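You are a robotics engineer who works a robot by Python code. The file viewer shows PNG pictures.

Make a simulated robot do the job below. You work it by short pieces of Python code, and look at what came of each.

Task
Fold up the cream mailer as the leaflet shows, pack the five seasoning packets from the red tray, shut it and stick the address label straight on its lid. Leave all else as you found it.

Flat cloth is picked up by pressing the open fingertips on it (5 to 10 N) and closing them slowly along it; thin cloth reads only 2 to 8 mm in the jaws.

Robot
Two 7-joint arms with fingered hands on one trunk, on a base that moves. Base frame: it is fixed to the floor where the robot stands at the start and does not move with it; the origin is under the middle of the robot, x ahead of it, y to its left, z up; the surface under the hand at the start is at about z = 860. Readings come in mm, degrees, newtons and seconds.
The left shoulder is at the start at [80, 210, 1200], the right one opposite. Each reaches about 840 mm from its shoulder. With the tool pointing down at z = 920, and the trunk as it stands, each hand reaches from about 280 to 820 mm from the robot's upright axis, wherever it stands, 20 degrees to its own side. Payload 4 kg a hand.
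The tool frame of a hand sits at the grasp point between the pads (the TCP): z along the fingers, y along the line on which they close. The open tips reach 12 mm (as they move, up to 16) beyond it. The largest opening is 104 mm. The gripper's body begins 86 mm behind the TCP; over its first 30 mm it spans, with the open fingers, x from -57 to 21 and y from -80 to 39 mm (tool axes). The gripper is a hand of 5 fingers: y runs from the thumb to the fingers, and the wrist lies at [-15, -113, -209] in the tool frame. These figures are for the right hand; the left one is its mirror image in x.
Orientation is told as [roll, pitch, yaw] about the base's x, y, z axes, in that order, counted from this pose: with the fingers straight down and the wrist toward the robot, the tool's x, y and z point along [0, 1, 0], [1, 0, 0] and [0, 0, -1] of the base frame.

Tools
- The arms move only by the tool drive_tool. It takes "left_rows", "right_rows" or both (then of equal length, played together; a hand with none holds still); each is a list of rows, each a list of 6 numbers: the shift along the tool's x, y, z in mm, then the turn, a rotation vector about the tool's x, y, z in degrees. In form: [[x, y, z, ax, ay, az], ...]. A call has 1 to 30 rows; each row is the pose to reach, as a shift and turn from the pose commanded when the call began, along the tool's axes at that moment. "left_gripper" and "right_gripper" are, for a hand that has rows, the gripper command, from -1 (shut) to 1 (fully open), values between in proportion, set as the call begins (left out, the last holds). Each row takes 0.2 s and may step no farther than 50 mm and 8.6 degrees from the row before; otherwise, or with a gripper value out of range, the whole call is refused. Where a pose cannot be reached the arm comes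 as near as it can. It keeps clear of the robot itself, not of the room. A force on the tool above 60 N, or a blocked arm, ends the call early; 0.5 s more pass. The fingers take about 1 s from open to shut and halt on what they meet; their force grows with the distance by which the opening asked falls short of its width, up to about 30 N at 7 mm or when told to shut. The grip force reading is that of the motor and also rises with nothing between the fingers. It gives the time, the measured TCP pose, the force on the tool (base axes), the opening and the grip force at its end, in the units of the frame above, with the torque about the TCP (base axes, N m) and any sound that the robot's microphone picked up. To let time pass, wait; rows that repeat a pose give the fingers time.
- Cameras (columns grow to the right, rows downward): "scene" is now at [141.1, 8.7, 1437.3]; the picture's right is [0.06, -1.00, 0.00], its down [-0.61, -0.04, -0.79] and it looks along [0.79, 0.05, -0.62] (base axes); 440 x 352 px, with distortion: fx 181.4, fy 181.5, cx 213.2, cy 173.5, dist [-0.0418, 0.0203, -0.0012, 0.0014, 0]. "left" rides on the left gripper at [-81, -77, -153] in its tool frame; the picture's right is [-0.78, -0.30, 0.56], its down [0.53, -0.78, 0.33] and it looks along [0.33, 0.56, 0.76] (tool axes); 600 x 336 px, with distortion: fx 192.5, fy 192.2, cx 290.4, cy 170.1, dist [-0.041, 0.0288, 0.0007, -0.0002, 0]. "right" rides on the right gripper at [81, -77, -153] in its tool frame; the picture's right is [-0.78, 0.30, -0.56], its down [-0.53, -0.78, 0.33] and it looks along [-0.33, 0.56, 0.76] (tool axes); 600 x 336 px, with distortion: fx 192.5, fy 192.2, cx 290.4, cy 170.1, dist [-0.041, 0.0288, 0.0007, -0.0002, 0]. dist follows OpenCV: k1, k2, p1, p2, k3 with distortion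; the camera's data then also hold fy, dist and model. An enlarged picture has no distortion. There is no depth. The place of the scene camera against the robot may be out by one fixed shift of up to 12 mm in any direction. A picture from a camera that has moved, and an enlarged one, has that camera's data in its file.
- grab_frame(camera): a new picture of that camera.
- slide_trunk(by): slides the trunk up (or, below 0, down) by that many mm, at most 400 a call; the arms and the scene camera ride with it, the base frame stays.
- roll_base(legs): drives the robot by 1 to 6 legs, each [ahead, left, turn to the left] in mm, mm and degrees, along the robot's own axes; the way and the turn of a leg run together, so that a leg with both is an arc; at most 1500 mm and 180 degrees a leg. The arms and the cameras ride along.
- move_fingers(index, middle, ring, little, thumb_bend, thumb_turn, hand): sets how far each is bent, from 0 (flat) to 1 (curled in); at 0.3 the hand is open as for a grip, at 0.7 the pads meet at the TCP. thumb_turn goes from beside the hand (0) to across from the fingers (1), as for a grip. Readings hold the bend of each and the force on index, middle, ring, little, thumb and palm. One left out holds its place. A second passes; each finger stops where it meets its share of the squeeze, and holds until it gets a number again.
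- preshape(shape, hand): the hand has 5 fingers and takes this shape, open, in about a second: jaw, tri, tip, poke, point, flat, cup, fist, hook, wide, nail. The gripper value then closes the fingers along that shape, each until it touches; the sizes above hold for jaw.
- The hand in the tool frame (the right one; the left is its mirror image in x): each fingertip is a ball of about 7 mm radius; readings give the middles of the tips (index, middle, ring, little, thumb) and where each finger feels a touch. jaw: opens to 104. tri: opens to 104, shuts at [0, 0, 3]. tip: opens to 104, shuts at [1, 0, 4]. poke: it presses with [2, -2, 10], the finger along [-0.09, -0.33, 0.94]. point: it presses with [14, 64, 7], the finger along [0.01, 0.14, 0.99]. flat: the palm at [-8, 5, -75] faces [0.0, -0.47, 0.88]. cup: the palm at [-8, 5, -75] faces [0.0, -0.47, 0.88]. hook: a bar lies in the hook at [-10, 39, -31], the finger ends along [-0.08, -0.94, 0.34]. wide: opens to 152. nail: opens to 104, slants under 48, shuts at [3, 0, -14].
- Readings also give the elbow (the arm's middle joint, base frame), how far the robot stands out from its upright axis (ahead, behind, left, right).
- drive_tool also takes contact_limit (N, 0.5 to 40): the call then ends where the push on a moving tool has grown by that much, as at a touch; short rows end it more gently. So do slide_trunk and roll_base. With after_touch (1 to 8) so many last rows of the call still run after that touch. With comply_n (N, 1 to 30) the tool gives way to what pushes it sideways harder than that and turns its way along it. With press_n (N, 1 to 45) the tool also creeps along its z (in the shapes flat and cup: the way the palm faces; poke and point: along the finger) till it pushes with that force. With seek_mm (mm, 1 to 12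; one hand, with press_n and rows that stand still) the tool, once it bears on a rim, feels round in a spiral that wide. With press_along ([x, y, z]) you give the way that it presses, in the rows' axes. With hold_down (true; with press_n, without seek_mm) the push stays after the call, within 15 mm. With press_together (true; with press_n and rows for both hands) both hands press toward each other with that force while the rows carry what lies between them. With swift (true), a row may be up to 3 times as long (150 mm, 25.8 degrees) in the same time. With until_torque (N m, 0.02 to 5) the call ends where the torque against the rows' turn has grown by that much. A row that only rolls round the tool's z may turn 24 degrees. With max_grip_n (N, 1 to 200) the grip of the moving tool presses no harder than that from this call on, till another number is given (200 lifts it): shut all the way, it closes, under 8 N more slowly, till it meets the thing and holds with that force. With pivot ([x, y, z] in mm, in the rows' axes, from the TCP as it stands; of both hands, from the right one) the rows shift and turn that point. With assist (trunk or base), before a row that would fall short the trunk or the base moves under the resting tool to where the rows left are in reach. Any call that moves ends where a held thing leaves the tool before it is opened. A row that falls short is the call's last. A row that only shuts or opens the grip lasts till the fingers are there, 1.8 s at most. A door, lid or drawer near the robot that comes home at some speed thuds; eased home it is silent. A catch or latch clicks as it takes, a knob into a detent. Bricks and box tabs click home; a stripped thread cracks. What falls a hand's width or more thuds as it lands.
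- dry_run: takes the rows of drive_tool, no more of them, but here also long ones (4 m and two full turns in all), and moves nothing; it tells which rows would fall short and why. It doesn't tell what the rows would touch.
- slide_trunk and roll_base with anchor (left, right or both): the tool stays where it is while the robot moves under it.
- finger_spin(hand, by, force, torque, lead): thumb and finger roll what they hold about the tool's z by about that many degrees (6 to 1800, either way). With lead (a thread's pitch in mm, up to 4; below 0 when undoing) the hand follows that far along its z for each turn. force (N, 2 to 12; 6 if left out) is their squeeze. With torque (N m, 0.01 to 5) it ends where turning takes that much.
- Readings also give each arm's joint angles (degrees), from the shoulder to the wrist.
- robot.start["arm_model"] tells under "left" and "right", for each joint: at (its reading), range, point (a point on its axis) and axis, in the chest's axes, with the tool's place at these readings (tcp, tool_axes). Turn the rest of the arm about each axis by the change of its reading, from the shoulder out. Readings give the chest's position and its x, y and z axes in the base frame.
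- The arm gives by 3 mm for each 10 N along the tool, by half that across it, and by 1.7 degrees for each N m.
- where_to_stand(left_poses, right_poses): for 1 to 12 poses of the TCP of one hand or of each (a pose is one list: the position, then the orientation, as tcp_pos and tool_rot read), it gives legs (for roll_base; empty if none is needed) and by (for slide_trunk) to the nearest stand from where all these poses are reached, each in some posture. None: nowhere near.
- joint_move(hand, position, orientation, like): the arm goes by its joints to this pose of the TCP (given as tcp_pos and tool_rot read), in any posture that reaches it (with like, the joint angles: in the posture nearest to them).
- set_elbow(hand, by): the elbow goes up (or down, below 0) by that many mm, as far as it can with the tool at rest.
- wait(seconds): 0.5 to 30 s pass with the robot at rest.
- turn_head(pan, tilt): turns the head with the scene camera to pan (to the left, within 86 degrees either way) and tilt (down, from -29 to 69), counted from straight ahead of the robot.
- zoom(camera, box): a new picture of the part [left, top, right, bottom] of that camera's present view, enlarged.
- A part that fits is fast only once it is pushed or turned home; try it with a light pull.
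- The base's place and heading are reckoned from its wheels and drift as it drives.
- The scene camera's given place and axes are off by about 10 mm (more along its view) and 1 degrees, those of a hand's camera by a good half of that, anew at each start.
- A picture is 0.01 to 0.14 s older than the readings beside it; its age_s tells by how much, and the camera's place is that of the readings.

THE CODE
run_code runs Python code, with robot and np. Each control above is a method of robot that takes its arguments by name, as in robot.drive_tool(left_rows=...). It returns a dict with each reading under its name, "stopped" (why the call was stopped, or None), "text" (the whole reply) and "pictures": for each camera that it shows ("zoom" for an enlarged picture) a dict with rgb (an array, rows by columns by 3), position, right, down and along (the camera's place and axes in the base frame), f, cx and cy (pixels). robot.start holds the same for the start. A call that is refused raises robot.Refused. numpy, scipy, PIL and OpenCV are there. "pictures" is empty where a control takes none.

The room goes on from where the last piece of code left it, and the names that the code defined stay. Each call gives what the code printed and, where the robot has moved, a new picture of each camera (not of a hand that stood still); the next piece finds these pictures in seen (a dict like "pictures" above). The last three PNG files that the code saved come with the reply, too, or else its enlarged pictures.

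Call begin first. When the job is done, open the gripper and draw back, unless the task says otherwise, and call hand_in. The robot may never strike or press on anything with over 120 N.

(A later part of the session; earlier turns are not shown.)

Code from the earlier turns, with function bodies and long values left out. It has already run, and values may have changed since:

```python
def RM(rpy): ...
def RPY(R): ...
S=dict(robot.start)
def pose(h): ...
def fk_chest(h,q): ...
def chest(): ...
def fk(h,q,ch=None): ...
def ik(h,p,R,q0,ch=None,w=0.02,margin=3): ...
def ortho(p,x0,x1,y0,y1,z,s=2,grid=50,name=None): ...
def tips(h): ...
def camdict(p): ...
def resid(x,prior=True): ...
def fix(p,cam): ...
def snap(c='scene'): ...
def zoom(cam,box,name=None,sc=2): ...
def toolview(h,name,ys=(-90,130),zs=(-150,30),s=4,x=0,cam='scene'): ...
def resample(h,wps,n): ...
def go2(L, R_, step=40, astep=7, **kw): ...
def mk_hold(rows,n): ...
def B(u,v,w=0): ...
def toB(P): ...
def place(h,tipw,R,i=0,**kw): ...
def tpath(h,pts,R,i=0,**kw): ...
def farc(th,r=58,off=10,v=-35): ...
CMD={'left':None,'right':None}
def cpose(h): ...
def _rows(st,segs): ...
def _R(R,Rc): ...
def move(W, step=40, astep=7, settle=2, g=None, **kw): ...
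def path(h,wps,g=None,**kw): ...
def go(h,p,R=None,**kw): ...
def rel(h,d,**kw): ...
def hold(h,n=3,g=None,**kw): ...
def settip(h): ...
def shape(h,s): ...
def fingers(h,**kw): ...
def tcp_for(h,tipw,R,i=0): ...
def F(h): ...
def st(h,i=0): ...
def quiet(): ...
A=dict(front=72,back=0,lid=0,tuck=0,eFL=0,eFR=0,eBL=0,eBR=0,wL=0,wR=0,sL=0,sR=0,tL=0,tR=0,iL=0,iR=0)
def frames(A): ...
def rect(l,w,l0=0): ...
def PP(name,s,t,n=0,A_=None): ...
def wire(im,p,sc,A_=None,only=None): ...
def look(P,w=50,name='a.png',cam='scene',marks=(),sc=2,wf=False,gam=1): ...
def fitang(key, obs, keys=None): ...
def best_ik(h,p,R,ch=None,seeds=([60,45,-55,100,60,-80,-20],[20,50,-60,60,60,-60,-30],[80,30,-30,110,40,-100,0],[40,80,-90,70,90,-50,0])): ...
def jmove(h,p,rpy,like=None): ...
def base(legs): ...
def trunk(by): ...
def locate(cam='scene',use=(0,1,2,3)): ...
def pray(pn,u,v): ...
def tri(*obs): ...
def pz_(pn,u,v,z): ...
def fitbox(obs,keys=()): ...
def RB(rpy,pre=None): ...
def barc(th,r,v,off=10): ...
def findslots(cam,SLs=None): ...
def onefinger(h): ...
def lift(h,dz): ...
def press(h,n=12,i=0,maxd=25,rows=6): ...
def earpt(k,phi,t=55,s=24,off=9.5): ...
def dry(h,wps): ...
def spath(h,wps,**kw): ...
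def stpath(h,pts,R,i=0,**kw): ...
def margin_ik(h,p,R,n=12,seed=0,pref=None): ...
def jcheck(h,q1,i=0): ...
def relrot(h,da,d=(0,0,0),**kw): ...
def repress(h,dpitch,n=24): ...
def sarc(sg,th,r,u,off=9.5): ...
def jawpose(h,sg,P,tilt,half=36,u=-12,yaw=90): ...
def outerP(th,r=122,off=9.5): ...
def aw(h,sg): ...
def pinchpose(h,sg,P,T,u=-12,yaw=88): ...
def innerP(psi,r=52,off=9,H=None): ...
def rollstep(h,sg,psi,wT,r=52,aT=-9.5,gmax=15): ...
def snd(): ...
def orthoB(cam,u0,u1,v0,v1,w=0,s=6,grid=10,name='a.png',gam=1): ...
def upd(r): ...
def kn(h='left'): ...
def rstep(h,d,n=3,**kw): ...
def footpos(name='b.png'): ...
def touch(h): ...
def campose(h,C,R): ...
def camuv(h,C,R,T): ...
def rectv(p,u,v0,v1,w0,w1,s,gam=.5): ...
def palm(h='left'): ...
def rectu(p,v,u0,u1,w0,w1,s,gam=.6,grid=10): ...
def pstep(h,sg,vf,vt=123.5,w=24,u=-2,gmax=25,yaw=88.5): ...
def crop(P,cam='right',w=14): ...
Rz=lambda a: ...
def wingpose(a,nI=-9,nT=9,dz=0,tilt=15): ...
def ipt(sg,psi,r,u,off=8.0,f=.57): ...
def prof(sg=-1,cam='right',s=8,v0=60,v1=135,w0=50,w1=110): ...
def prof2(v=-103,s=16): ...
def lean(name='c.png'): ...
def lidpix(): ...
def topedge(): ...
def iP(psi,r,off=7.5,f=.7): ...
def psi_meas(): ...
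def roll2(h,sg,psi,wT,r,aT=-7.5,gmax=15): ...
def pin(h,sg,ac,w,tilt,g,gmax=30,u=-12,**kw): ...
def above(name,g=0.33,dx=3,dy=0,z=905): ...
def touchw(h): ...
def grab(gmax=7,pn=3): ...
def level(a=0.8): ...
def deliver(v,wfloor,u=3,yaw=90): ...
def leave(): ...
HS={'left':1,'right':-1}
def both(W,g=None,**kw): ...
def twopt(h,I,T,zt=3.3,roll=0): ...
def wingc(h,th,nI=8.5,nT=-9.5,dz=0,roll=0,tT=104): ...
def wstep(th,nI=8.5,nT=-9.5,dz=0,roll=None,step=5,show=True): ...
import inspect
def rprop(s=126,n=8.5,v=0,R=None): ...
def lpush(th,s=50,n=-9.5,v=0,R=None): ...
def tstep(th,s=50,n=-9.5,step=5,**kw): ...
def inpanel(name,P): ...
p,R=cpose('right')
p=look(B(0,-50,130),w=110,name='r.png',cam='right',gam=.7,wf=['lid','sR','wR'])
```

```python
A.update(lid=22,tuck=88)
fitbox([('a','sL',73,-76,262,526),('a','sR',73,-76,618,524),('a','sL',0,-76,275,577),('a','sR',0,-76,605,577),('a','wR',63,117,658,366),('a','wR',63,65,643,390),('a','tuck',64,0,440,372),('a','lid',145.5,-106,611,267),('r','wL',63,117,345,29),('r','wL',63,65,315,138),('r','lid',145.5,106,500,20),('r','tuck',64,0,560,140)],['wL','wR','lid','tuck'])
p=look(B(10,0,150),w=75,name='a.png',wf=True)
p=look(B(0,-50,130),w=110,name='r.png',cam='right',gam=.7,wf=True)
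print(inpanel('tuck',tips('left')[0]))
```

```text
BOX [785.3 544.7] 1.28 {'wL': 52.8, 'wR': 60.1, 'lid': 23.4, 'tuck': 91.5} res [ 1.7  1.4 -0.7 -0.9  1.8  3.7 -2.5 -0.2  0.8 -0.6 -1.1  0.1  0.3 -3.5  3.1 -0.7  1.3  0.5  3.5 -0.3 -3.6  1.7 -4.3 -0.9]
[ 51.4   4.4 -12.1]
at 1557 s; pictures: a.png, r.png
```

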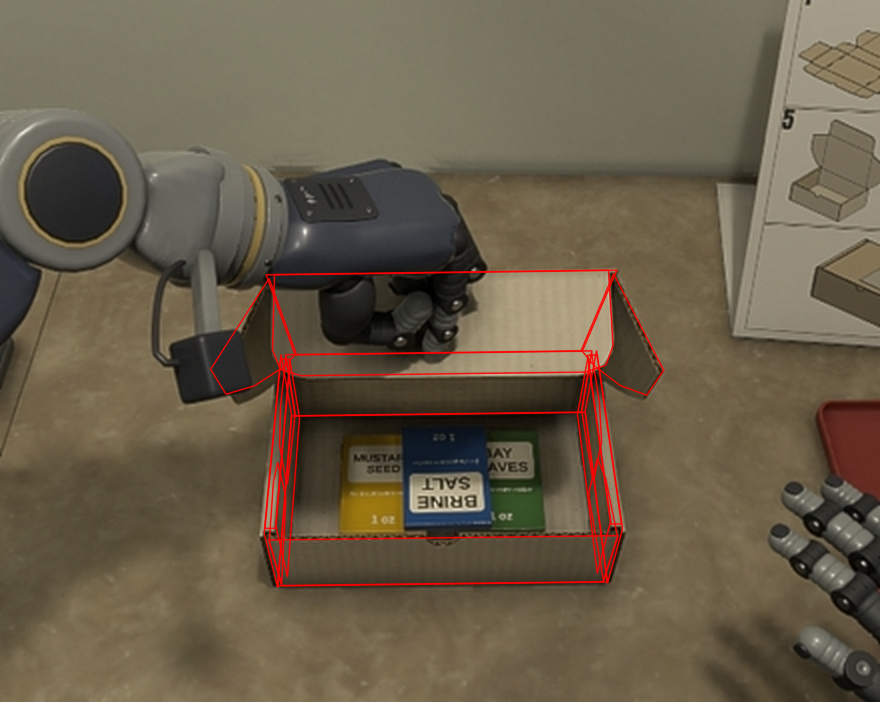

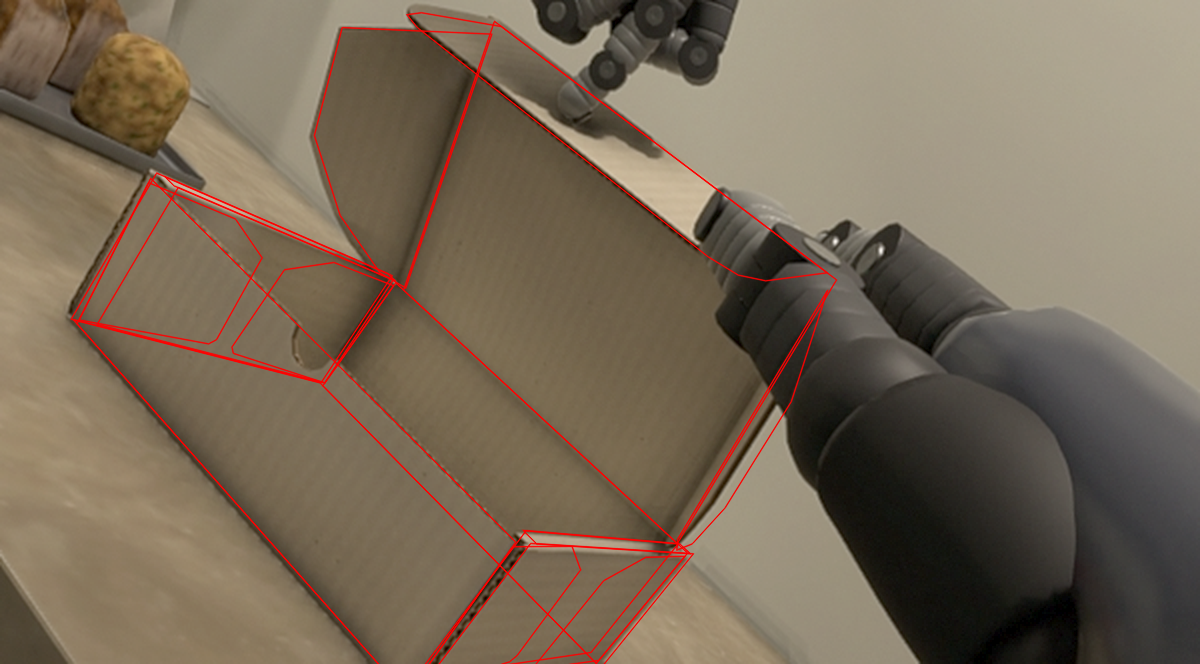

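```python
p,R=cpose('left')
for d in ([-3,0,10],[-3,0,20],[0,0,32],[5,0,45],[10,0,70]):
    both({'left':[(p+d,R)]},step=5); print(d,F('left'))
both({'left':[(p+[-20,170,90],R)]},step=25)
p=look(B(10,0,150),w=75,name='a.png')
p=look(B(0,-50,150),w=110,name='r.png',cam='right',gam=.7)
p=look(B(30,50,150),w=110,name='l.png',cam='left',gam=.7)
```

```text
[-3, 0, 10] [-0.1  0.2  2. ]
[-3, 0, 20] [0.1 0.1 0.8]
[0, 0, 32] [0.  0.1 0.8]
[5, 0, 45] [-0.2 -0.1 -0. ]
[10, 0, 70] [ 0.1  0.4 -0. ]
at 1567 s; pictures: scene, left, a.png, r.png, l.png
```

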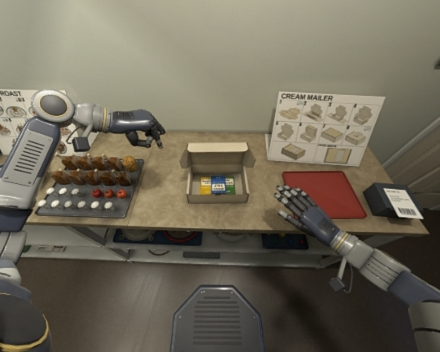

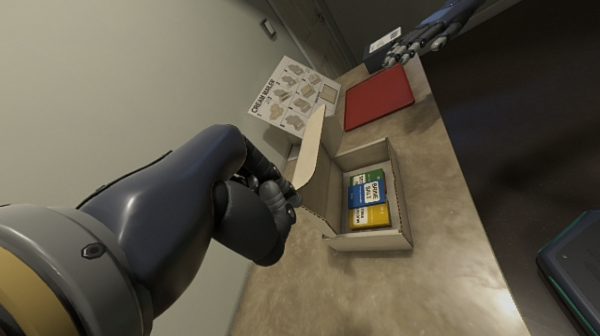

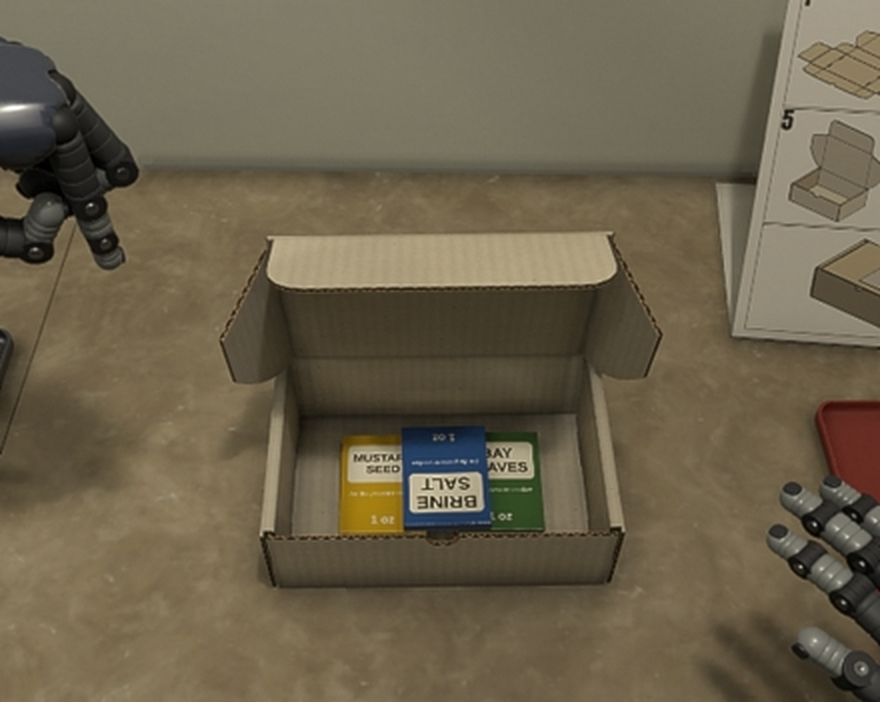

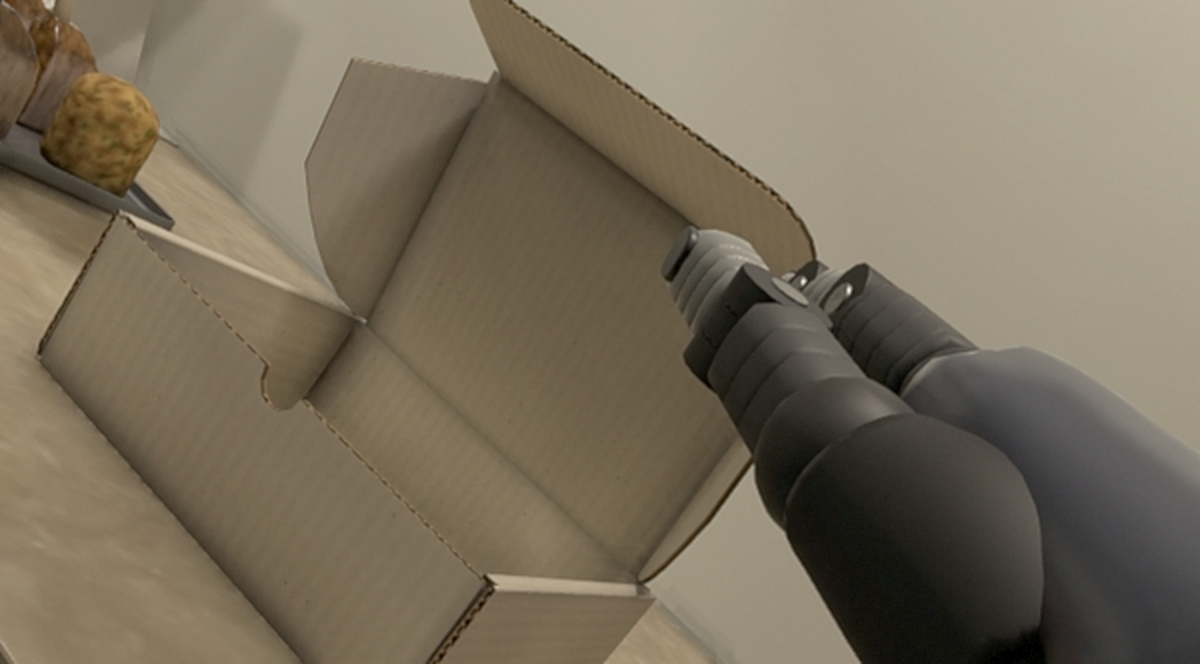

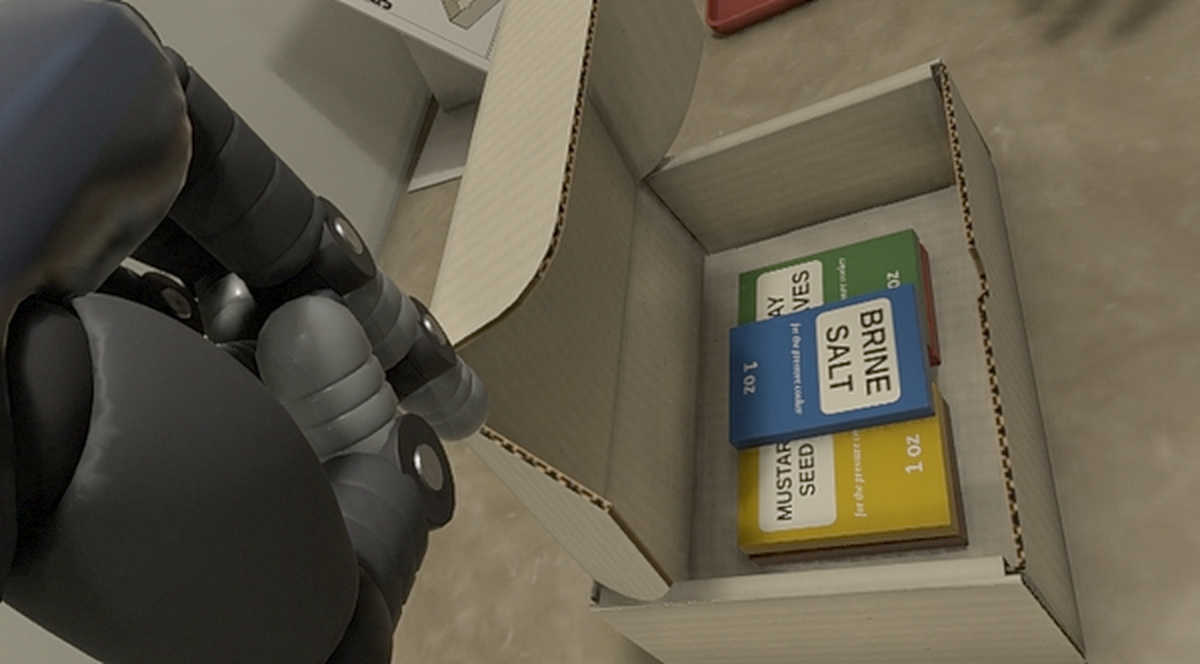

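```python
A.update(lid=12,tuck=65,wL=60,wR=60)
fitbox([('a','sL',73,-76,263,533),('a','sR',73,-76,621,530),('a','sL',0,-76,276,584),('a','sR',0,-76,608,582),('a','wR',63,117,660,336),('a','wR',63,65,645,376),('a','wL',63,117,222,340),('a','wL',63,65,235,380),('a','tuck',64,0,442,288),('a','lid',145.5,-106,614,236),('a','lid',145.5,106,267,240),('r','wL',63,117,352,59),('r','wL',63,65,307,165),('r','lid',145.5,106,495,73),('l','wL',63,117,610,507),('l','wL',63,65,671,583),('l','sL',73,-76,1022,575),('l','sR',73,-76,940,62)],['wL','wR','lid','tuck'])
p=look(B(10,0,150),w=75,name='a.png',wf=True)
p=look(B(30,50,150),w=110,name='l.png',cam='left',gam=.7,wf=['lid','tuck','wL','wR','tL','tR','front'])
```

```text
BOX [783.9 545.5] 1.29 {'wL': 61.3, 'wR': 60.3, 'lid': 12.9, 'tuck': 61.7} res [ 1.7  2.2 -2.6  1.   1.7  4.3 -4.5  2.5 -0.1 -1.1 -0.8 -0.5  0.2  1.2  0.9  1.3 -0.7 -0.  -2.1 -0.2 -1.   0.2  3.1  3.6  2.7  1.6  1.3 -1.7  0.9
  2.1  0.6  1.9 -1.3 -4.6  1.7  2.8]
at 1567 s; pictures: a.png, l.png
```

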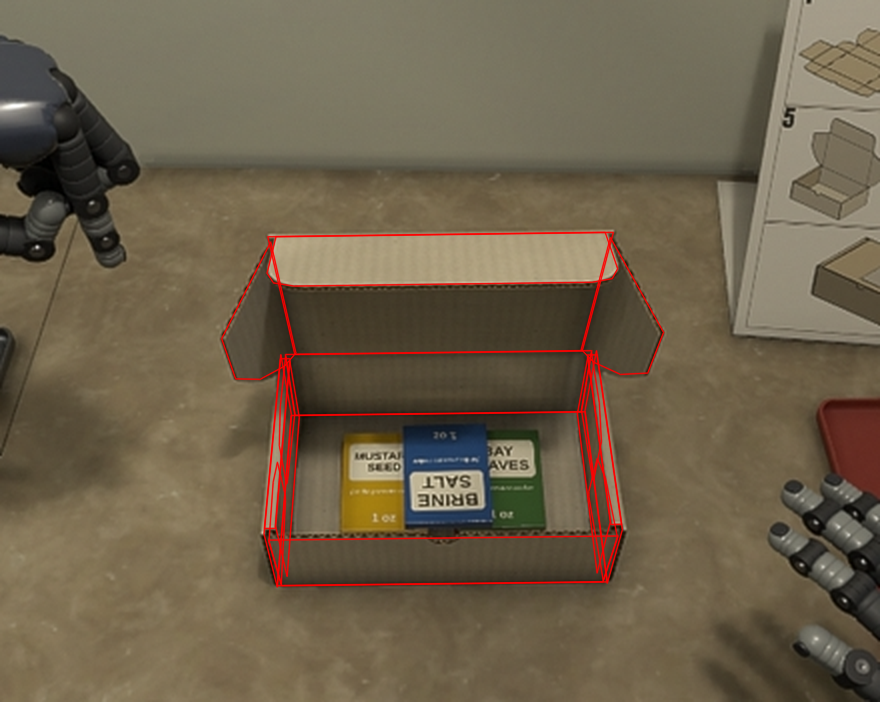

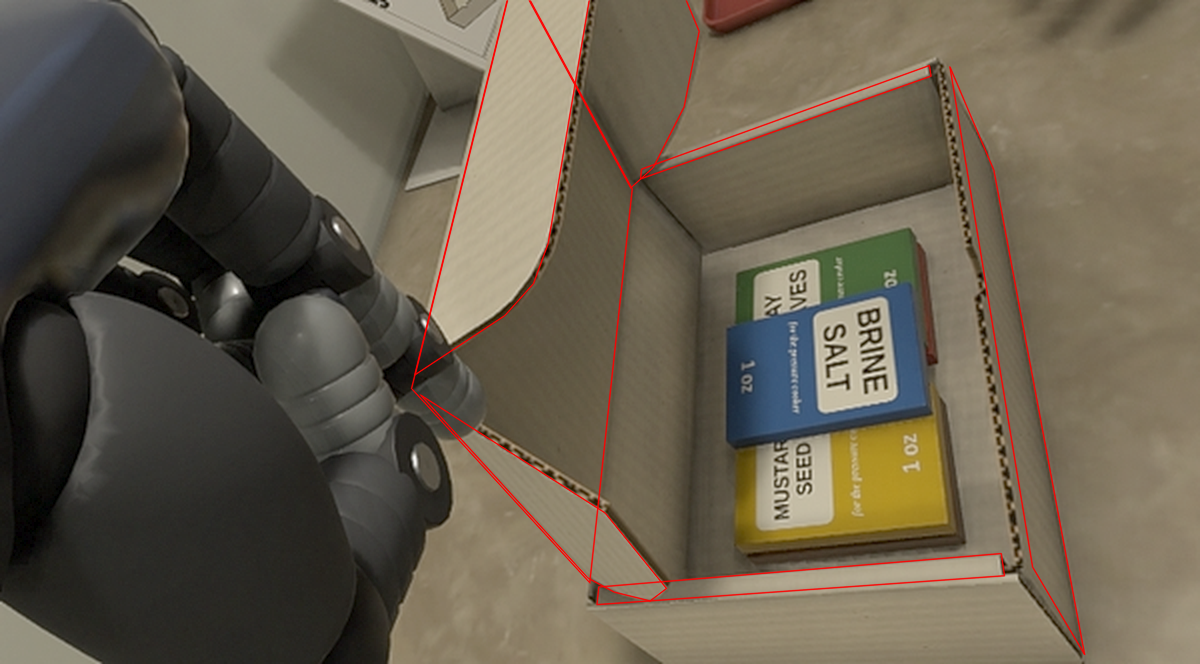

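```python
A['tuck']=63
def twoz(I,T,zd,zt=3.3):
    d=np.array(I)-np.array(T); half=np.linalg.norm(d)/2; y=d/(2*half)
    z=np.array(zd,float); z=z-y*(z@y); z/=np.linalg.norm(z); R=np.c_[np.cross(y,z),y,z]
    return ((np.array(I)+np.array(T))/2-R@np.array([0,0,zt]),R),float(np.clip((half-33.5)/25.7,-1,1))
def ccfg(h,dl,tt,tw,nI=-9,nT=-9.5,sI=20,sT=36,tT=110,vI=82,off=(0,0,0)):
    sg=HS[h]; k='wL' if sg>0 else 'wR'; a={'lid':dl,'tuck':tt,k:tw}; o=np.array(off,float)*[1,sg,1]
    return twoz(PP('tuck',sI,sg*vI,nI,a)+o,PP(k,sT,tT,nT,a)+o,[.25,-sg*.85,-.45])
for h in HS:
    for c in ((13,63,58),(13,63,92),(35,68,92),(55,68,92)):
        w,g=ccfg(h,*c); p,R=w
        print(h,c,toB(p).round(0),np.round(RPY(R),0),round(g,2),'wrist',(p+R@[15*HS[h],-113,-209]).round(0),'cam',(p+R@[-81*HS[h],-77,-153]).round(0),[(round(m,2),q.round(0).tolist()) for m,q in margin_ik(h,p,R,n=4)][:1])
```

```text
left (13, 63, 58) [ 32. 109. 202.] [ 12. -47. -87.] 0.13 wrist [ 772.  882. 1124.] cam [ 694.  798. 1099.] [(np.float64(0.7), [33.0, 46.0, -39.0, 52.0, 111.0, -81.0, -97.0])]
left (13, 63, 92) [ 27. 100. 200.] [ -6. -59. -67.] -0.03 wrist [ 751.  877. 1073.] cam [ 680.  784. 1080.] [(np.float64(0.7), [28.0, 37.0, -25.0, 51.0, 112.0, -81.0, -92.0])]
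left (35, 68, 92) [-18. 100. 171.] [  29.  -59. -106.] -0.06 wrist [ 742.  883. 1035.] cam [ 659.  802. 1017.] [(np.float64(0.78), [36.0, 40.0, -46.0, 46.0, 127.0, -90.0, -117.0])]
left (55, 68, 92) [-46. 100. 133.] [  48.  -49. -131.] -0.06 wrist [ 746.  882. 1009.] cam [661. 816. 965.] [(np.float64(0.87), [33.0, 42.0, -49.0, 38.0, 125.0, -100.0, -138.0])]
right (13, 63, 58) [  32. -109.  202.] [-14. -47.  89.] 0.13 wrist [ 778.  209. 1123.] cam [ 700.  292. 1096.] [(np.float64(0.69), [33.0, 46.0, -40.0, 53.0, 112.0, -80.0, -98.0])]
right (13, 63, 92) [  27. -100.  200.] [  4. -59.  70.] -0.03 wrist [ 757.  215. 1074.] cam [ 686.  307. 1079.] [(np.float64(0.7), [26.0, 37.0, -23.0, 52.0, 110.0, -81.0, -92.0])]
right (35, 68, 92) [ -18. -100.  171.] [-31. -59. 109.] -0.06 wrist [ 749.  207. 1033.] cam [ 666.  287. 1014.] [(np.float64(0.79), [37.0, 40.0, -48.0, 46.0, 129.0, -89.0, -119.0])]
right (55, 68, 92) [ -47. -100.  133.] [-50. -49. 133.] -0.06 wrist [ 755.  207. 1006.] cam [669. 272. 961.] [(np.float64(0.88), [33.0, 42.0, -47.0, 37.0, 124.0, -101.0, -139.0])]
at 1567 s; pictures: none, as the robot has not moved
```

```python
p=look(np.array([780,980,900]),w=60,name='a.png')
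p=look(np.array([800,950,920]),w=50,name='r.png',cam='right',gam=.7)
```

```text
at 1567 s; pictures: a.png, r.png
```

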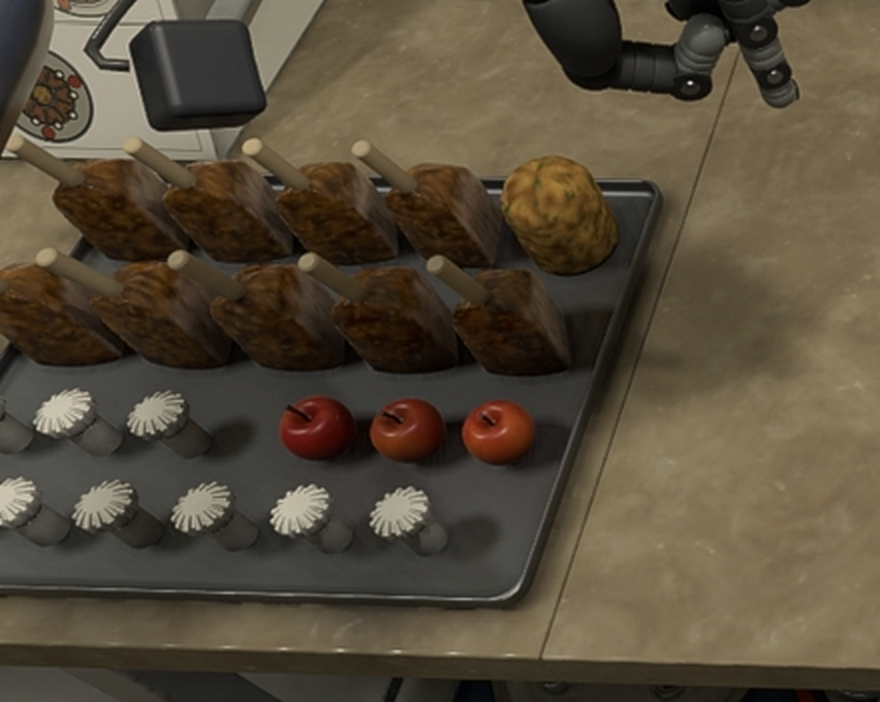

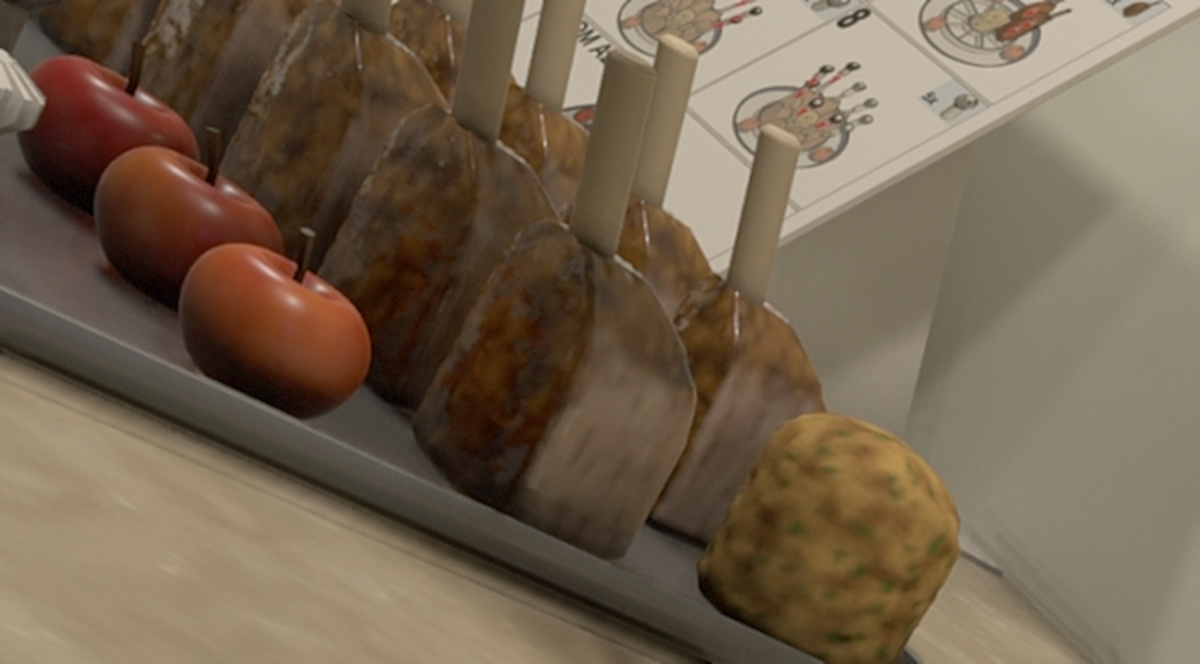

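```python
print(tri(('a',437,265),('r',633,58)), tri(('a',362,150),('r',782,135)), tri(('a',550,180),('r',860,430)))
for h in ['left']:
    for c in ((35,68,92),(55,68,92)):
        w,g=ccfg(h,*c); q=margin_ik(h,*w,n=4)[0][1]; print(np.round(fk(h,q)[2],0))
```

```text
(array([776.1, 944.8, 985.5]), np.float64(0.4)) (array([ 859.5, 1018. ,  985.4]), np.float64(0.4)) (array([873.9, 936.4, 936. ]), np.float64(6.8))
[[ 308.  750. 1392.]
 [ 308.  750. 1322.]
 [ 355.  785. 1253.]
 [ 445.  869. 1082.]
 [ 543.  868. 1079.]
 [ 742.  883. 1035.]
 [ 750.  814. 1046.]]
[[ 308.  750. 1392.]
 [ 308.  750. 1322.]
 [ 358.  784. 1255.]
 [ 457.  869. 1089.]
 [ 554.  867. 1074.]
 [ 746.  883. 1009.]
 [ 742.  813. 1016.]]
at 1567 s; pictures: none, as the robot has not moved
```

```python
p,R=cpose('right'); both({'right':[(p+[40,0,90],RB([0,-40,55]))]},step=25)
shape('right','tip'); shape('left','tip')
W={};G={}
for h in HS:
    w,g=ccfg(h,13,63,58,nI=-20,nT=-18,off=(0,45,40)); W[h]=[w]; G[h]=g
both(W,g=G,step=20,max_grip_n=200)
for h in HS: print(h,G[h],toB(tips(h)).round(0).tolist(),S[h+'_joint angles'],S[h+'_elbow'])
p=look(B(10,0,150),w=110,name='a.png')
```

```text
right hand would fall short: row 1 (row 1: joint 1 at its end (1 is at the shoulder); short by 91.0 mm and 12.0 degrees; another posture of the arm reaches the last pose; with assist the robot looks for a place from which the rows are in reach)
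Traceback (most recent call last):
  File "code222", line 6, in <module>
    both(W,g=G,step=20,max_grip_n=200)
    ~~~~^^^^^^^^^^^^^^^^^^^^^^^^^^^^^^
  File "code193", line 13, in both
    if not dry(h,W[h]): raise RuntimeError('reach '+h)
                        ^^^^^^^^^^^^^^^^^^^^^^^^^^^^^^
RuntimeError: reach right
at 1572 s; pictures: scene, right, left
```

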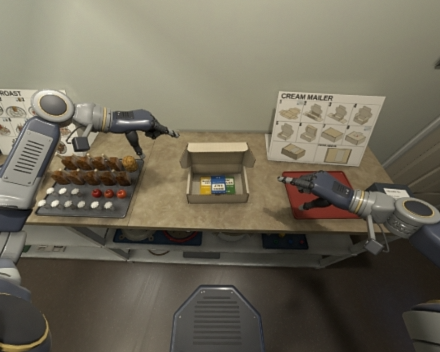

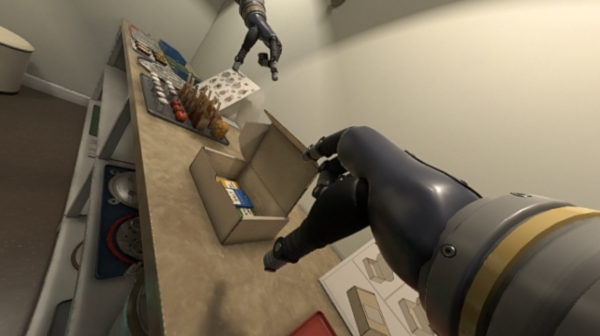

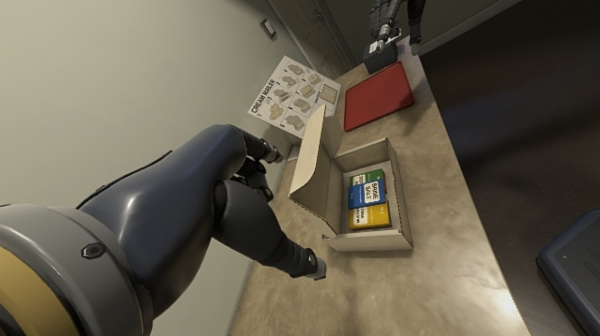

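```python
print(S['right_joint angles'],S['right_elbow'],S['left_joint angles'],S['left_elbow'])
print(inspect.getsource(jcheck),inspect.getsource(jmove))
w,g=ccfg('right',13,63,58,nI=-20,nT=-18,off=(-40,110,70))
sol=margin_ik('right',*w,n=8); print([(round(m,2),q.round(0).tolist()) for m,q in sol])
jcheck('right',sol[0][1])
```

```text
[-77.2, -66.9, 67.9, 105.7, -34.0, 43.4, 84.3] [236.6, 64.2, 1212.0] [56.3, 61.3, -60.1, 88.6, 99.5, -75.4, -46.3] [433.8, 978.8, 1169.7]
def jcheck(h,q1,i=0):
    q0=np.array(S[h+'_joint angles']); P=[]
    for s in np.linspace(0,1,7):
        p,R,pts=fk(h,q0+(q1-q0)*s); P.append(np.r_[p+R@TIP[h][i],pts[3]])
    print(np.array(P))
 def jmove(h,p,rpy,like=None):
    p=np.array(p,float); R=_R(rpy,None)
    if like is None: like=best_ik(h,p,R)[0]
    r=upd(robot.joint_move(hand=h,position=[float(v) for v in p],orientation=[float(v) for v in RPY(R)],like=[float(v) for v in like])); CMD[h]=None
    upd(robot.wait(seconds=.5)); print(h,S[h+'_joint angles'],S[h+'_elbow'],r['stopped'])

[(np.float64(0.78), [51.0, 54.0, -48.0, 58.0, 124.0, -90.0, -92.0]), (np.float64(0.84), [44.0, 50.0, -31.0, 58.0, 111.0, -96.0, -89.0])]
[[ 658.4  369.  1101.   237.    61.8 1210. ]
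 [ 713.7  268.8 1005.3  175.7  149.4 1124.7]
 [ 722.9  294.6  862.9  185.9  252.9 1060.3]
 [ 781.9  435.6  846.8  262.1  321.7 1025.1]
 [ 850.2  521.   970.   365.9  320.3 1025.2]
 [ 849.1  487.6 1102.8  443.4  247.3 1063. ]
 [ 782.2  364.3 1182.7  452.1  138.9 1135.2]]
at 1572 s; pictures: none, as the robot has not moved
```

```python
q0=np.array(S['right_joint angles']); q1=sol[0][1]
qs=[q0,np.array([-60,-45,45,130,-15,30,60.]),np.array([-20,-5,15,130,30,-10,10.]),np.array([15,30,-15,110,75,-45,-35.]),q1]
def jpath(h,qs,n=4):
    for a,b in zip(qs[:-1],qs[1:]):
        for s in np.linspace(0,1,n+1)[1:]:
            p,R,pts=fk(h,a+(b-a)*s); print(np.round(p),'wrist',np.round(pts[5]),'elbow',np.round(pts[3]),'cam',np.round(p+R@[-81*HS[h],-77,-153]))
        print()
jpath('right',qs,3); print(tips('left'), S['chest position'])
```

```text
[ 612.  396. 1098.] wrist [ 494.  192. 1134.] elbow [ 216.   85. 1178.] cam [ 452.  301. 1134.]
[ 595.  448. 1154.] wrist [ 471.  245. 1137.] elbow [ 201.  113. 1147.] cam [ 431.  354. 1156.]
[ 580.  481. 1226.] wrist [ 452.  292. 1158.] elbow [ 193.  144. 1119.] cam [ 414.  396. 1195.]

[ 642.  442. 1247.] wrist [ 457.  320. 1158.] elbow [ 189.  212. 1074.] cam [ 456.  419. 1220.]
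[ 684.  421. 1264.] wrist [ 477.  340. 1178.] elbow [ 217.  275. 1042.] cam [ 495.  429. 1252.]
[ 710.  424. 1300.] wrist [ 502.  347. 1213.] elbow [ 270.  320. 1024.] cam [ 521.  433. 1290.]

[ 745.  455. 1303.] wrist [ 545.  348. 1229.] elbow [ 328.  335. 1021.] cam [ 556.  441. 1299.]
[ 762.  488. 1321.] wrist [ 587.  339. 1256.] elbow [ 389.  326. 1030.] cam [ 578.  443. 1309.]
[ 763.  508. 1334.] wrist [ 623.  319. 1290.] elbow [ 442.  293. 1052.] cam [ 591.  430. 1313.]

[ 793.  495. 1247.] wrist [ 692.  279. 1266.] elbow [ 463.  247. 1074.] cam [ 640.  384. 1260.]
[ 798.  430. 1179.] wrist [ 738.  205. 1231.] elbow [ 467.  193. 1102.] cam [ 667.  296. 1210.]
[ 783.  323. 1141.] wrist [ 744.   94. 1194.] elbow [ 452.  139. 1135.] cam [ 665.  177. 1167.]

[[ 765.3  664.4 1166.7]
 [ 745.2  736.7 1192.6]
 [ 756.6  750.3 1199.1]
 [ 766.5  756.4 1203.3]
 [ 722.5  767.4 1127.2]] [234.2, 541.0, 1321.3]
at 1572 s; pictures: none, as the robot has not moved
```

```python
move({'right':[cpose('right')]},g={'right':0.1})
for q in qs[1:]:
    p,R,_=fk('right',q); jmove('right',p,R,like=q)
```

```text
right [-70.6, -54.6, 46.2, 130.4, 12.7, 30.3, 35.0] [217.5, 100.1, 1158.2] None
Traceback (most recent call last):
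  File "code225", line 3, in <module>
    p,R,_=fk('right',q); jmove('right',p,R,like=q)
                         ~~~~~^^^^^^^^^^^^^^^^^^^^
  File "code32", line 5, in jmove
    r=upd(robot.joint_move(hand=h,position=[float(v) for v in p],orientation=[float(v) for v in RPY(R)],like=[float(v) for v in like])); CMD[h]=None
          ~~~~~~~~~~~~~~~~^^^^^^^^^^^^^^^^^^^^^^^^^^^^^^^^^^^^^^^^^^^^^^^^^^^^^^^^^^^^^^^^^^^^^^^^^^^^^^^^^^^^^^^^^^^^^^^^^^^^^^^^^^^^
Refused: it found no way there; nothing moved
at 1579 s; pictures: scene, right
```

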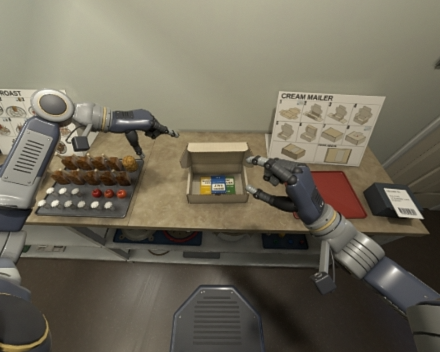

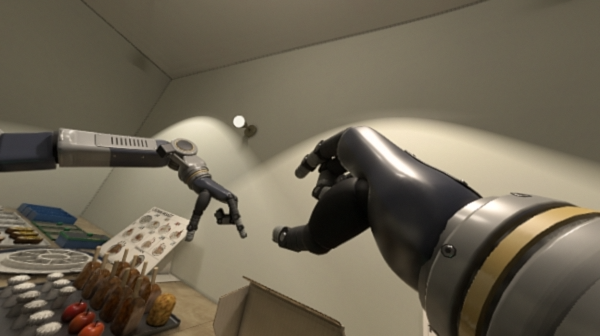

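```python
for q in (qs[3],np.array([0,15,0,120,50,-30,-10.]),np.array([20,25,-35,115,70,-40,-25.])):
    p,R,_=fk('right',q); print(p)
    try:
        jmove('right',p,R,like=q); break
    except robot.Refused as e: print(e)
```

```text
[ 761.7  509.3 1334.3]
it found no way there; nothing moved
[ 762.2  457.5 1320.7]
it found no way there; nothing moved
[ 700.2  592.8 1290.7]
it found no way there; nothing moved
at 1581 s; pictures: scene
```

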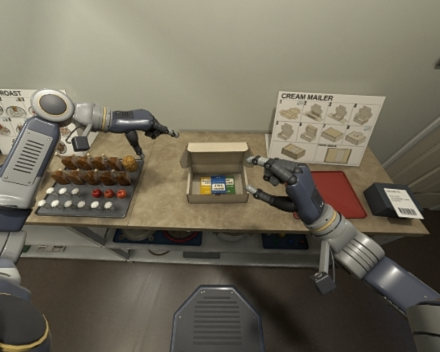

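```python
p,R=pose('right'); CMD['right']=None; print(p,RPY(R))
both({'right':[(p+[110,-70,20],R)]},step=25); print(S['right_joint angles'],S['right_elbow'])
r=upd(robot.set_elbow(hand='right',by=-120)); CMD['right']=None; print(r['text'][:300]); print(S['right_joint angles'],S['right_elbow'])
```

```text
[ 579.5  481.  1225.1] [ 35.1 -75.2  20.1]
[-89.7, -55.7, 77.1, 111.2, 8.4, 33.6, 60.6] [296.2, 82.2, 1155.9]
time_s: 1587.3
left_tcp_pos: [744.8, 717.3, 1148.0]
left_tool_rot: [-0.2, -20.3, -67.2]
left_wrist_force: [-0.4, -0.3, -0.3]
left_torque: [0.0, -0.03, -0.03]
left_width: 97.3
left_gripper_force: 0.0
left_shape: tip
left_bend: [0.3, 0.93, 0.95, 0.96, 0.35, 0.97]
left_finger forces: [0.0, 0.0, 0.1, 0.
[-90.1, -18.7, 104.0, 111.2, -57.6, 50.5, 111.6] [293.3, 240.1, 1035.9]
at 1587 s; pictures: scene, right
```

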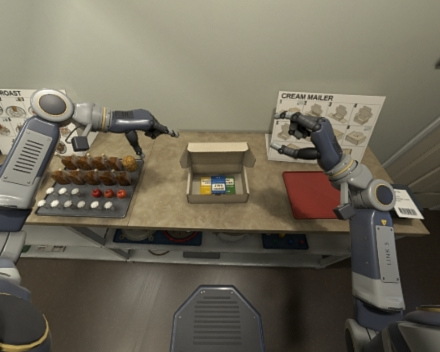

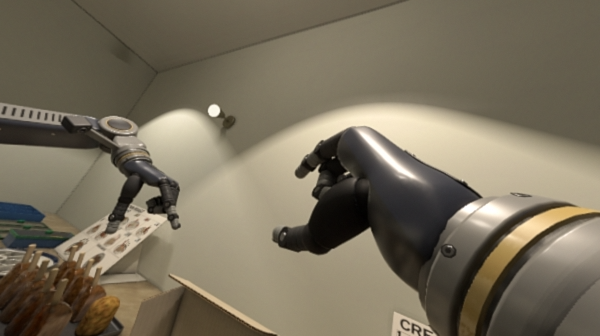

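```python
q0=np.array(S['right_joint angles']); p0,R0=pose('right')
for tgt in ((p0,R0),(p0+[0,-30,0],RM([0,-55,45]))):
    sol=margin_ik('right',*tgt,n=14); print([(round(m,2),q.round(0).tolist()) for m,q in sol])
qa=np.array([25,20,-20,111,60,-35,-40.])
jpath('right',[q0,qa],6)
```

```text
[(np.float64(0.63), [3.0, 7.0, 23.0, 111.0, 104.0, -68.0, -59.0]), (np.float64(0.64), [19.0, 7.0, 6.0, 111.0, 106.0, -66.0, -60.0]), (np.float64(0.66), [43.0, 7.0, -20.0, 111.0, 108.0, -64.0, -61.0]), (np.float64(0.71), [76.0, 12.0, -58.0, 111.0, 114.0, -57.0, -64.0]), (np.float64(0.9), [80.0, 81.0, -118.0, 111.0, -125.0, -48.0, -155.0])]
[]
[ 715.  363. 1268.] wrist [ 548.  245. 1145.] elbow [ 273.  276. 1028.] cam [ 537.  344. 1206.]
[ 748.  313. 1265.] wrist [ 551.  273. 1136.] elbow [ 275.  311. 1023.] cam [ 570.  357. 1215.]
[ 781.  293. 1248.] wrist [ 564.  294. 1149.] elbow [ 296.  337. 1020.] cam [ 608.  367. 1230.]
[ 811.  314. 1245.] wrist [ 583.  304. 1177.] elbow [ 329.  343. 1020.] cam [ 635.  383. 1247.]
[ 825.  362. 1257.] wrist [ 598.  303. 1211.] elbow [ 364.  328. 1024.] cam [ 639.  402. 1258.]
[ 810.  416. 1262.] wrist [ 606.  294. 1238.] elbow [ 388.  291. 1032.] cam [ 621.  410. 1248.]
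at 1587 s; pictures: none, as the robot has not moved
```

```python
for q in (qa,np.array([19,7,6,111,106,-66,-60.])):
    p,R,_=fk('right',q); print(p)
    try:
        jmove('right',p,R,like=q); break
    except robot.Refused as e: print(e)
```

```text
[ 809.7  416.3 1261.6]
right [15.7, 105.6, -80.2, 73.0, 59.7, -109.8, 69.7] [588.4, 236.9, 1401.8] None
at 1596 s; pictures: scene, right
```

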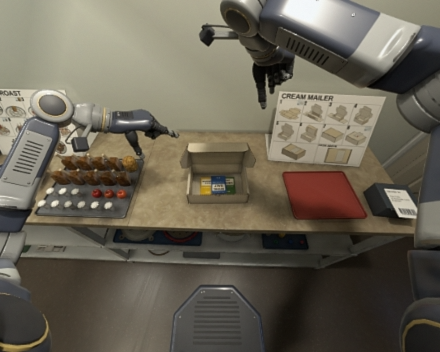

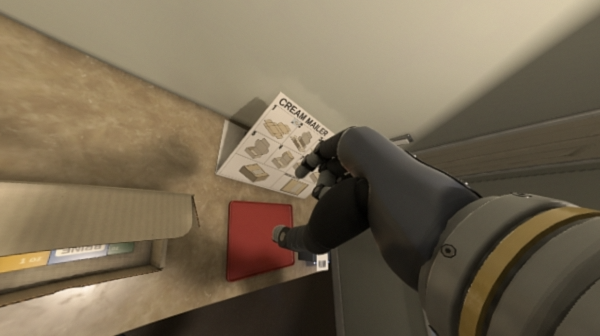

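```python
print(pose('right'),S['right_tool_rot'],R, RPY(R), RM(RPY(R)), snd())
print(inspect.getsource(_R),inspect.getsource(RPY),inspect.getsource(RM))
w,g=ccfg('right',13,63,58,nI=-20,nT=-18,off=(-20,70,70))
print(dry('right',[w]))
```

```text
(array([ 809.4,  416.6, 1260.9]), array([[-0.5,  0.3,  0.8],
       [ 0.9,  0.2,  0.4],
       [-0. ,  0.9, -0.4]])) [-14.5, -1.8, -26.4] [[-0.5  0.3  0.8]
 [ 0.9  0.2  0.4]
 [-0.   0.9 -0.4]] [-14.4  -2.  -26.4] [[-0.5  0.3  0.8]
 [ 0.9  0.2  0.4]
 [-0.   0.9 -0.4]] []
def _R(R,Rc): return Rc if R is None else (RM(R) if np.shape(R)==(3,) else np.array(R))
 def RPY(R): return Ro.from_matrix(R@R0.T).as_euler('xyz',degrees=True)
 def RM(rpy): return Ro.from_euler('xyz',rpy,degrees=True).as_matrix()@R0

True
at 1599 s; pictures: scene
```

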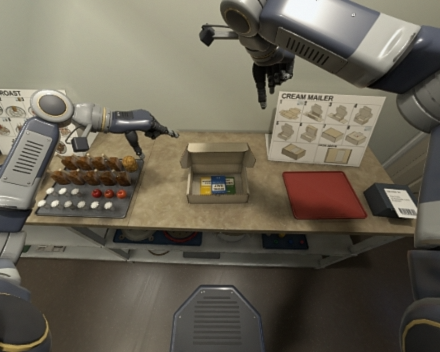

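```python
R0=np.array([[0,1,0],[1,0,0],[0,0,-1.]])
CMD['left']=None; CMD['right']=None
import types
used={}
for n,f in list(globals().items()):
    if isinstance(f,types.FunctionType) and f.__globals__ is globals():
        def names(c):
            s=set(c.co_names)
            for k in c.co_consts:
                if isinstance(k,types.CodeType): s|=names(k)
            return s
        for x in names(f.__code__):
            if x in globals() and not callable(globals()[x]) and not isinstance(globals()[x],types.ModuleType): used.setdefault(x,[]).append(n)
print({k:v[:4] for k,v in used.items()})
print(pose('right'),toB(tips('left')))
```

```text
{'R0': ['RM', 'RPY'], 'T': ['RPY', 'mkrows', 'fk_chest', 'chest'], 'robot': ['upd', 'zoom', 'shape', 'snap'], 'S': ['upd', 'pose', 'brief', 'chest'], 'AM': ['fk_chest', 'ik', 'margin_ik'], 'x': ['ik', 'locate', 'fitang', 'fitbox'], 'LAST': ['look', 'fitang', 'pray', 'fitbox'], 'CI': ['resid'], 'OBS': ['resid'], 'ZB': ['resid', 'B', 'toB', 'rectv'], 'CAL': ['fix'], 'TIP': ['tcp_for', 'settip', 'onefinger', 'jcheck'], 'BOX': ['B', 'toB', 'locate', 'fitbox'], 'SLB': ['locate'], 'CMD': ['cpose', 'move', 'jmove', 'base'], 'A': ['PP', 'fitang', 'fitbox', 'inpanel'], 'POLY': ['wire'], 'KN': ['kn'], 'CAMP': ['campose'], 'CAMR': ['camuv'], 'PALM': ['palm'], 'h': ['wingpose', 'above', 'grab', 'deliver'], 'PK': ['above'], 'HS': ['twopt', 'wingc', 'wstep', 'ccfg'], 'RR': ['rprop'], 'RL': ['lpush']}
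(array([ 809.4,  416.6, 1260.9]), array([[ 0.4,  0.9, -0.1],
       [ 0.9, -0.4, -0.2],
       [-0.3,  0. , -1. ]])) [[-15.7 120.7 304.1]
 [-34.1 193.5 329.9]
 [-22.4 206.8 336.3]
 [-12.3 212.7 340.5]
 [-56.  224.7 264.4]]
at 1599 s; pictures: none, as the robot has not moved
```

```python
w,g=ccfg('right',13,63,58,nI=-20,nT=-18,off=(-20,70,70))
both({'right':[w]},step=25); print(S['right_joint angles'],S['right_elbow'])
W={};G={}
for h in HS:
    w,g=ccfg(h,13,63,58,nI=-20,nT=-18,off=(0,35,30)); W[h]=[w]; G[h]=g
both(W,g=G,step=20,max_grip_n=200)
for h in HS: print(h,G[h],toB(tips(h)).round(0).tolist(),S[h+'_joint angles'],S[h+'_elbow'])
p=look(B(10,0,150),w=110,name='a.png',wf=['lid','base'])
```

```text
[50.0, 57.9, -58.8, 57.9, 132.1, -81.3, -94.8] [462.3, 134.6, 1153.5]
left 0.36238770287619926 [[41.0, 114.0, 266.0], [36.0, 184.0, 266.0], [50.0, 195.0, 271.0], [60.0, 202.0, 277.0], [40.0, 172.0, 203.0]] [39.0, 51.8, -46.4, 52.5, 120.1, -81.8, -95.6] [475.8, 908.1, 1124.2]
right 0.36238770287620037 [[37.0, -118.0, 266.0], [32.0, -188.0, 267.0], [44.0, -198.0, 273.0], [54.0, -205.0, 277.0], [36.0, -176.0, 204.0]] [43.4, 56.1, -59.6, 51.9, 132.0, -78.2, -100.6] [483.7, 155.8, 1144.1]
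at 1607 s; pictures: scene, right, left, a.png
```

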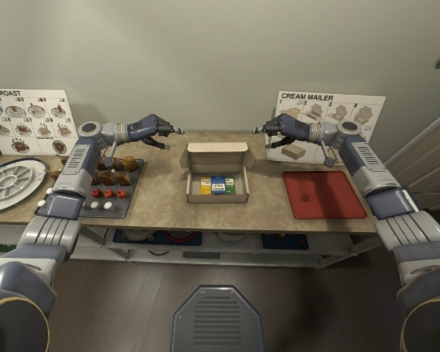

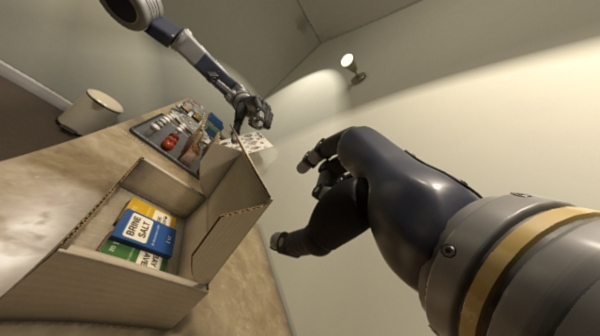

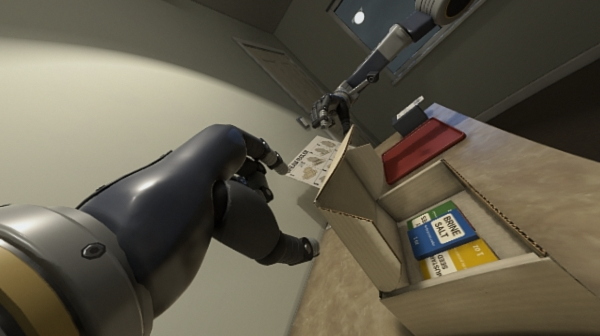

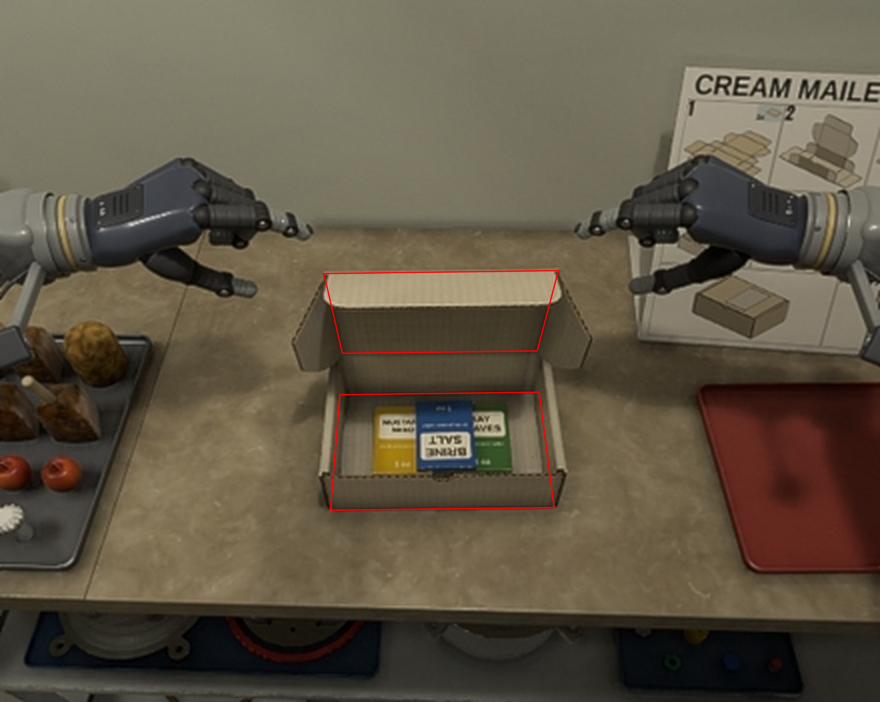

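```python
def cstep(dl,tt,tw,step=5,twR=None,**kw):
    for rep in range(3):
        W={};G={}
        for h in HS:
            w,g=ccfg(h,dl,tt,tw if (h=='left' or twR is None) else twR,**kw); W[h]=[w]; G[h]=g
        r=both(W,g=G,step=step,astep=4)
        if not(r['stopped'] and 'left the tool' in r['stopped']): break
    for h in HS: print(dl,tt,tw,h,toB(tips(h))[[0,4]].round(0).tolist(),[S[h+'_finger forces'][i] for i in(0,1,4,5)],F(h))
cstep(13,63,58,nI=-16,nT=-13,step=8)
cstep(13,63,62,nI=-9)
p=look(B(10,0,150),w=75,name='a.png',wf=['lid','base'])
p=look(B(30,100,150),w=130,name='l.png',cam='left',gam=.7)
p=look(B(30,-100,150),w=130,name='r.png',cam='right',gam=.7)
```

```text
13 63 58 left [[38.0, 82.0, 231.0], [36.0, 138.0, 173.0]] [0.1, 0.0, 0.0, 0.0] [ 0.1 -0.1  0.3]
13 63 58 right [[37.0, -81.0, 233.0], [34.0, -136.0, 173.0]] [0.0, 0.0, 0.0, 0.0] [0.3 0.4 0.2]
13 63 62 left [[35.0, 85.0, 227.0], [31.0, 133.0, 174.0]] [0.1, 0.0, 0.1, 0.0] [ 0.1 -0.5  0.6]
13 63 62 right [[38.0, -83.0, 228.0], [34.0, -132.0, 174.0]] [0.0, 0.0, 0.0, 0.0] [-0.3 -0.1 -0.1]
at 1611 s; pictures: scene, right, left, a.png, l.png, r.png
```

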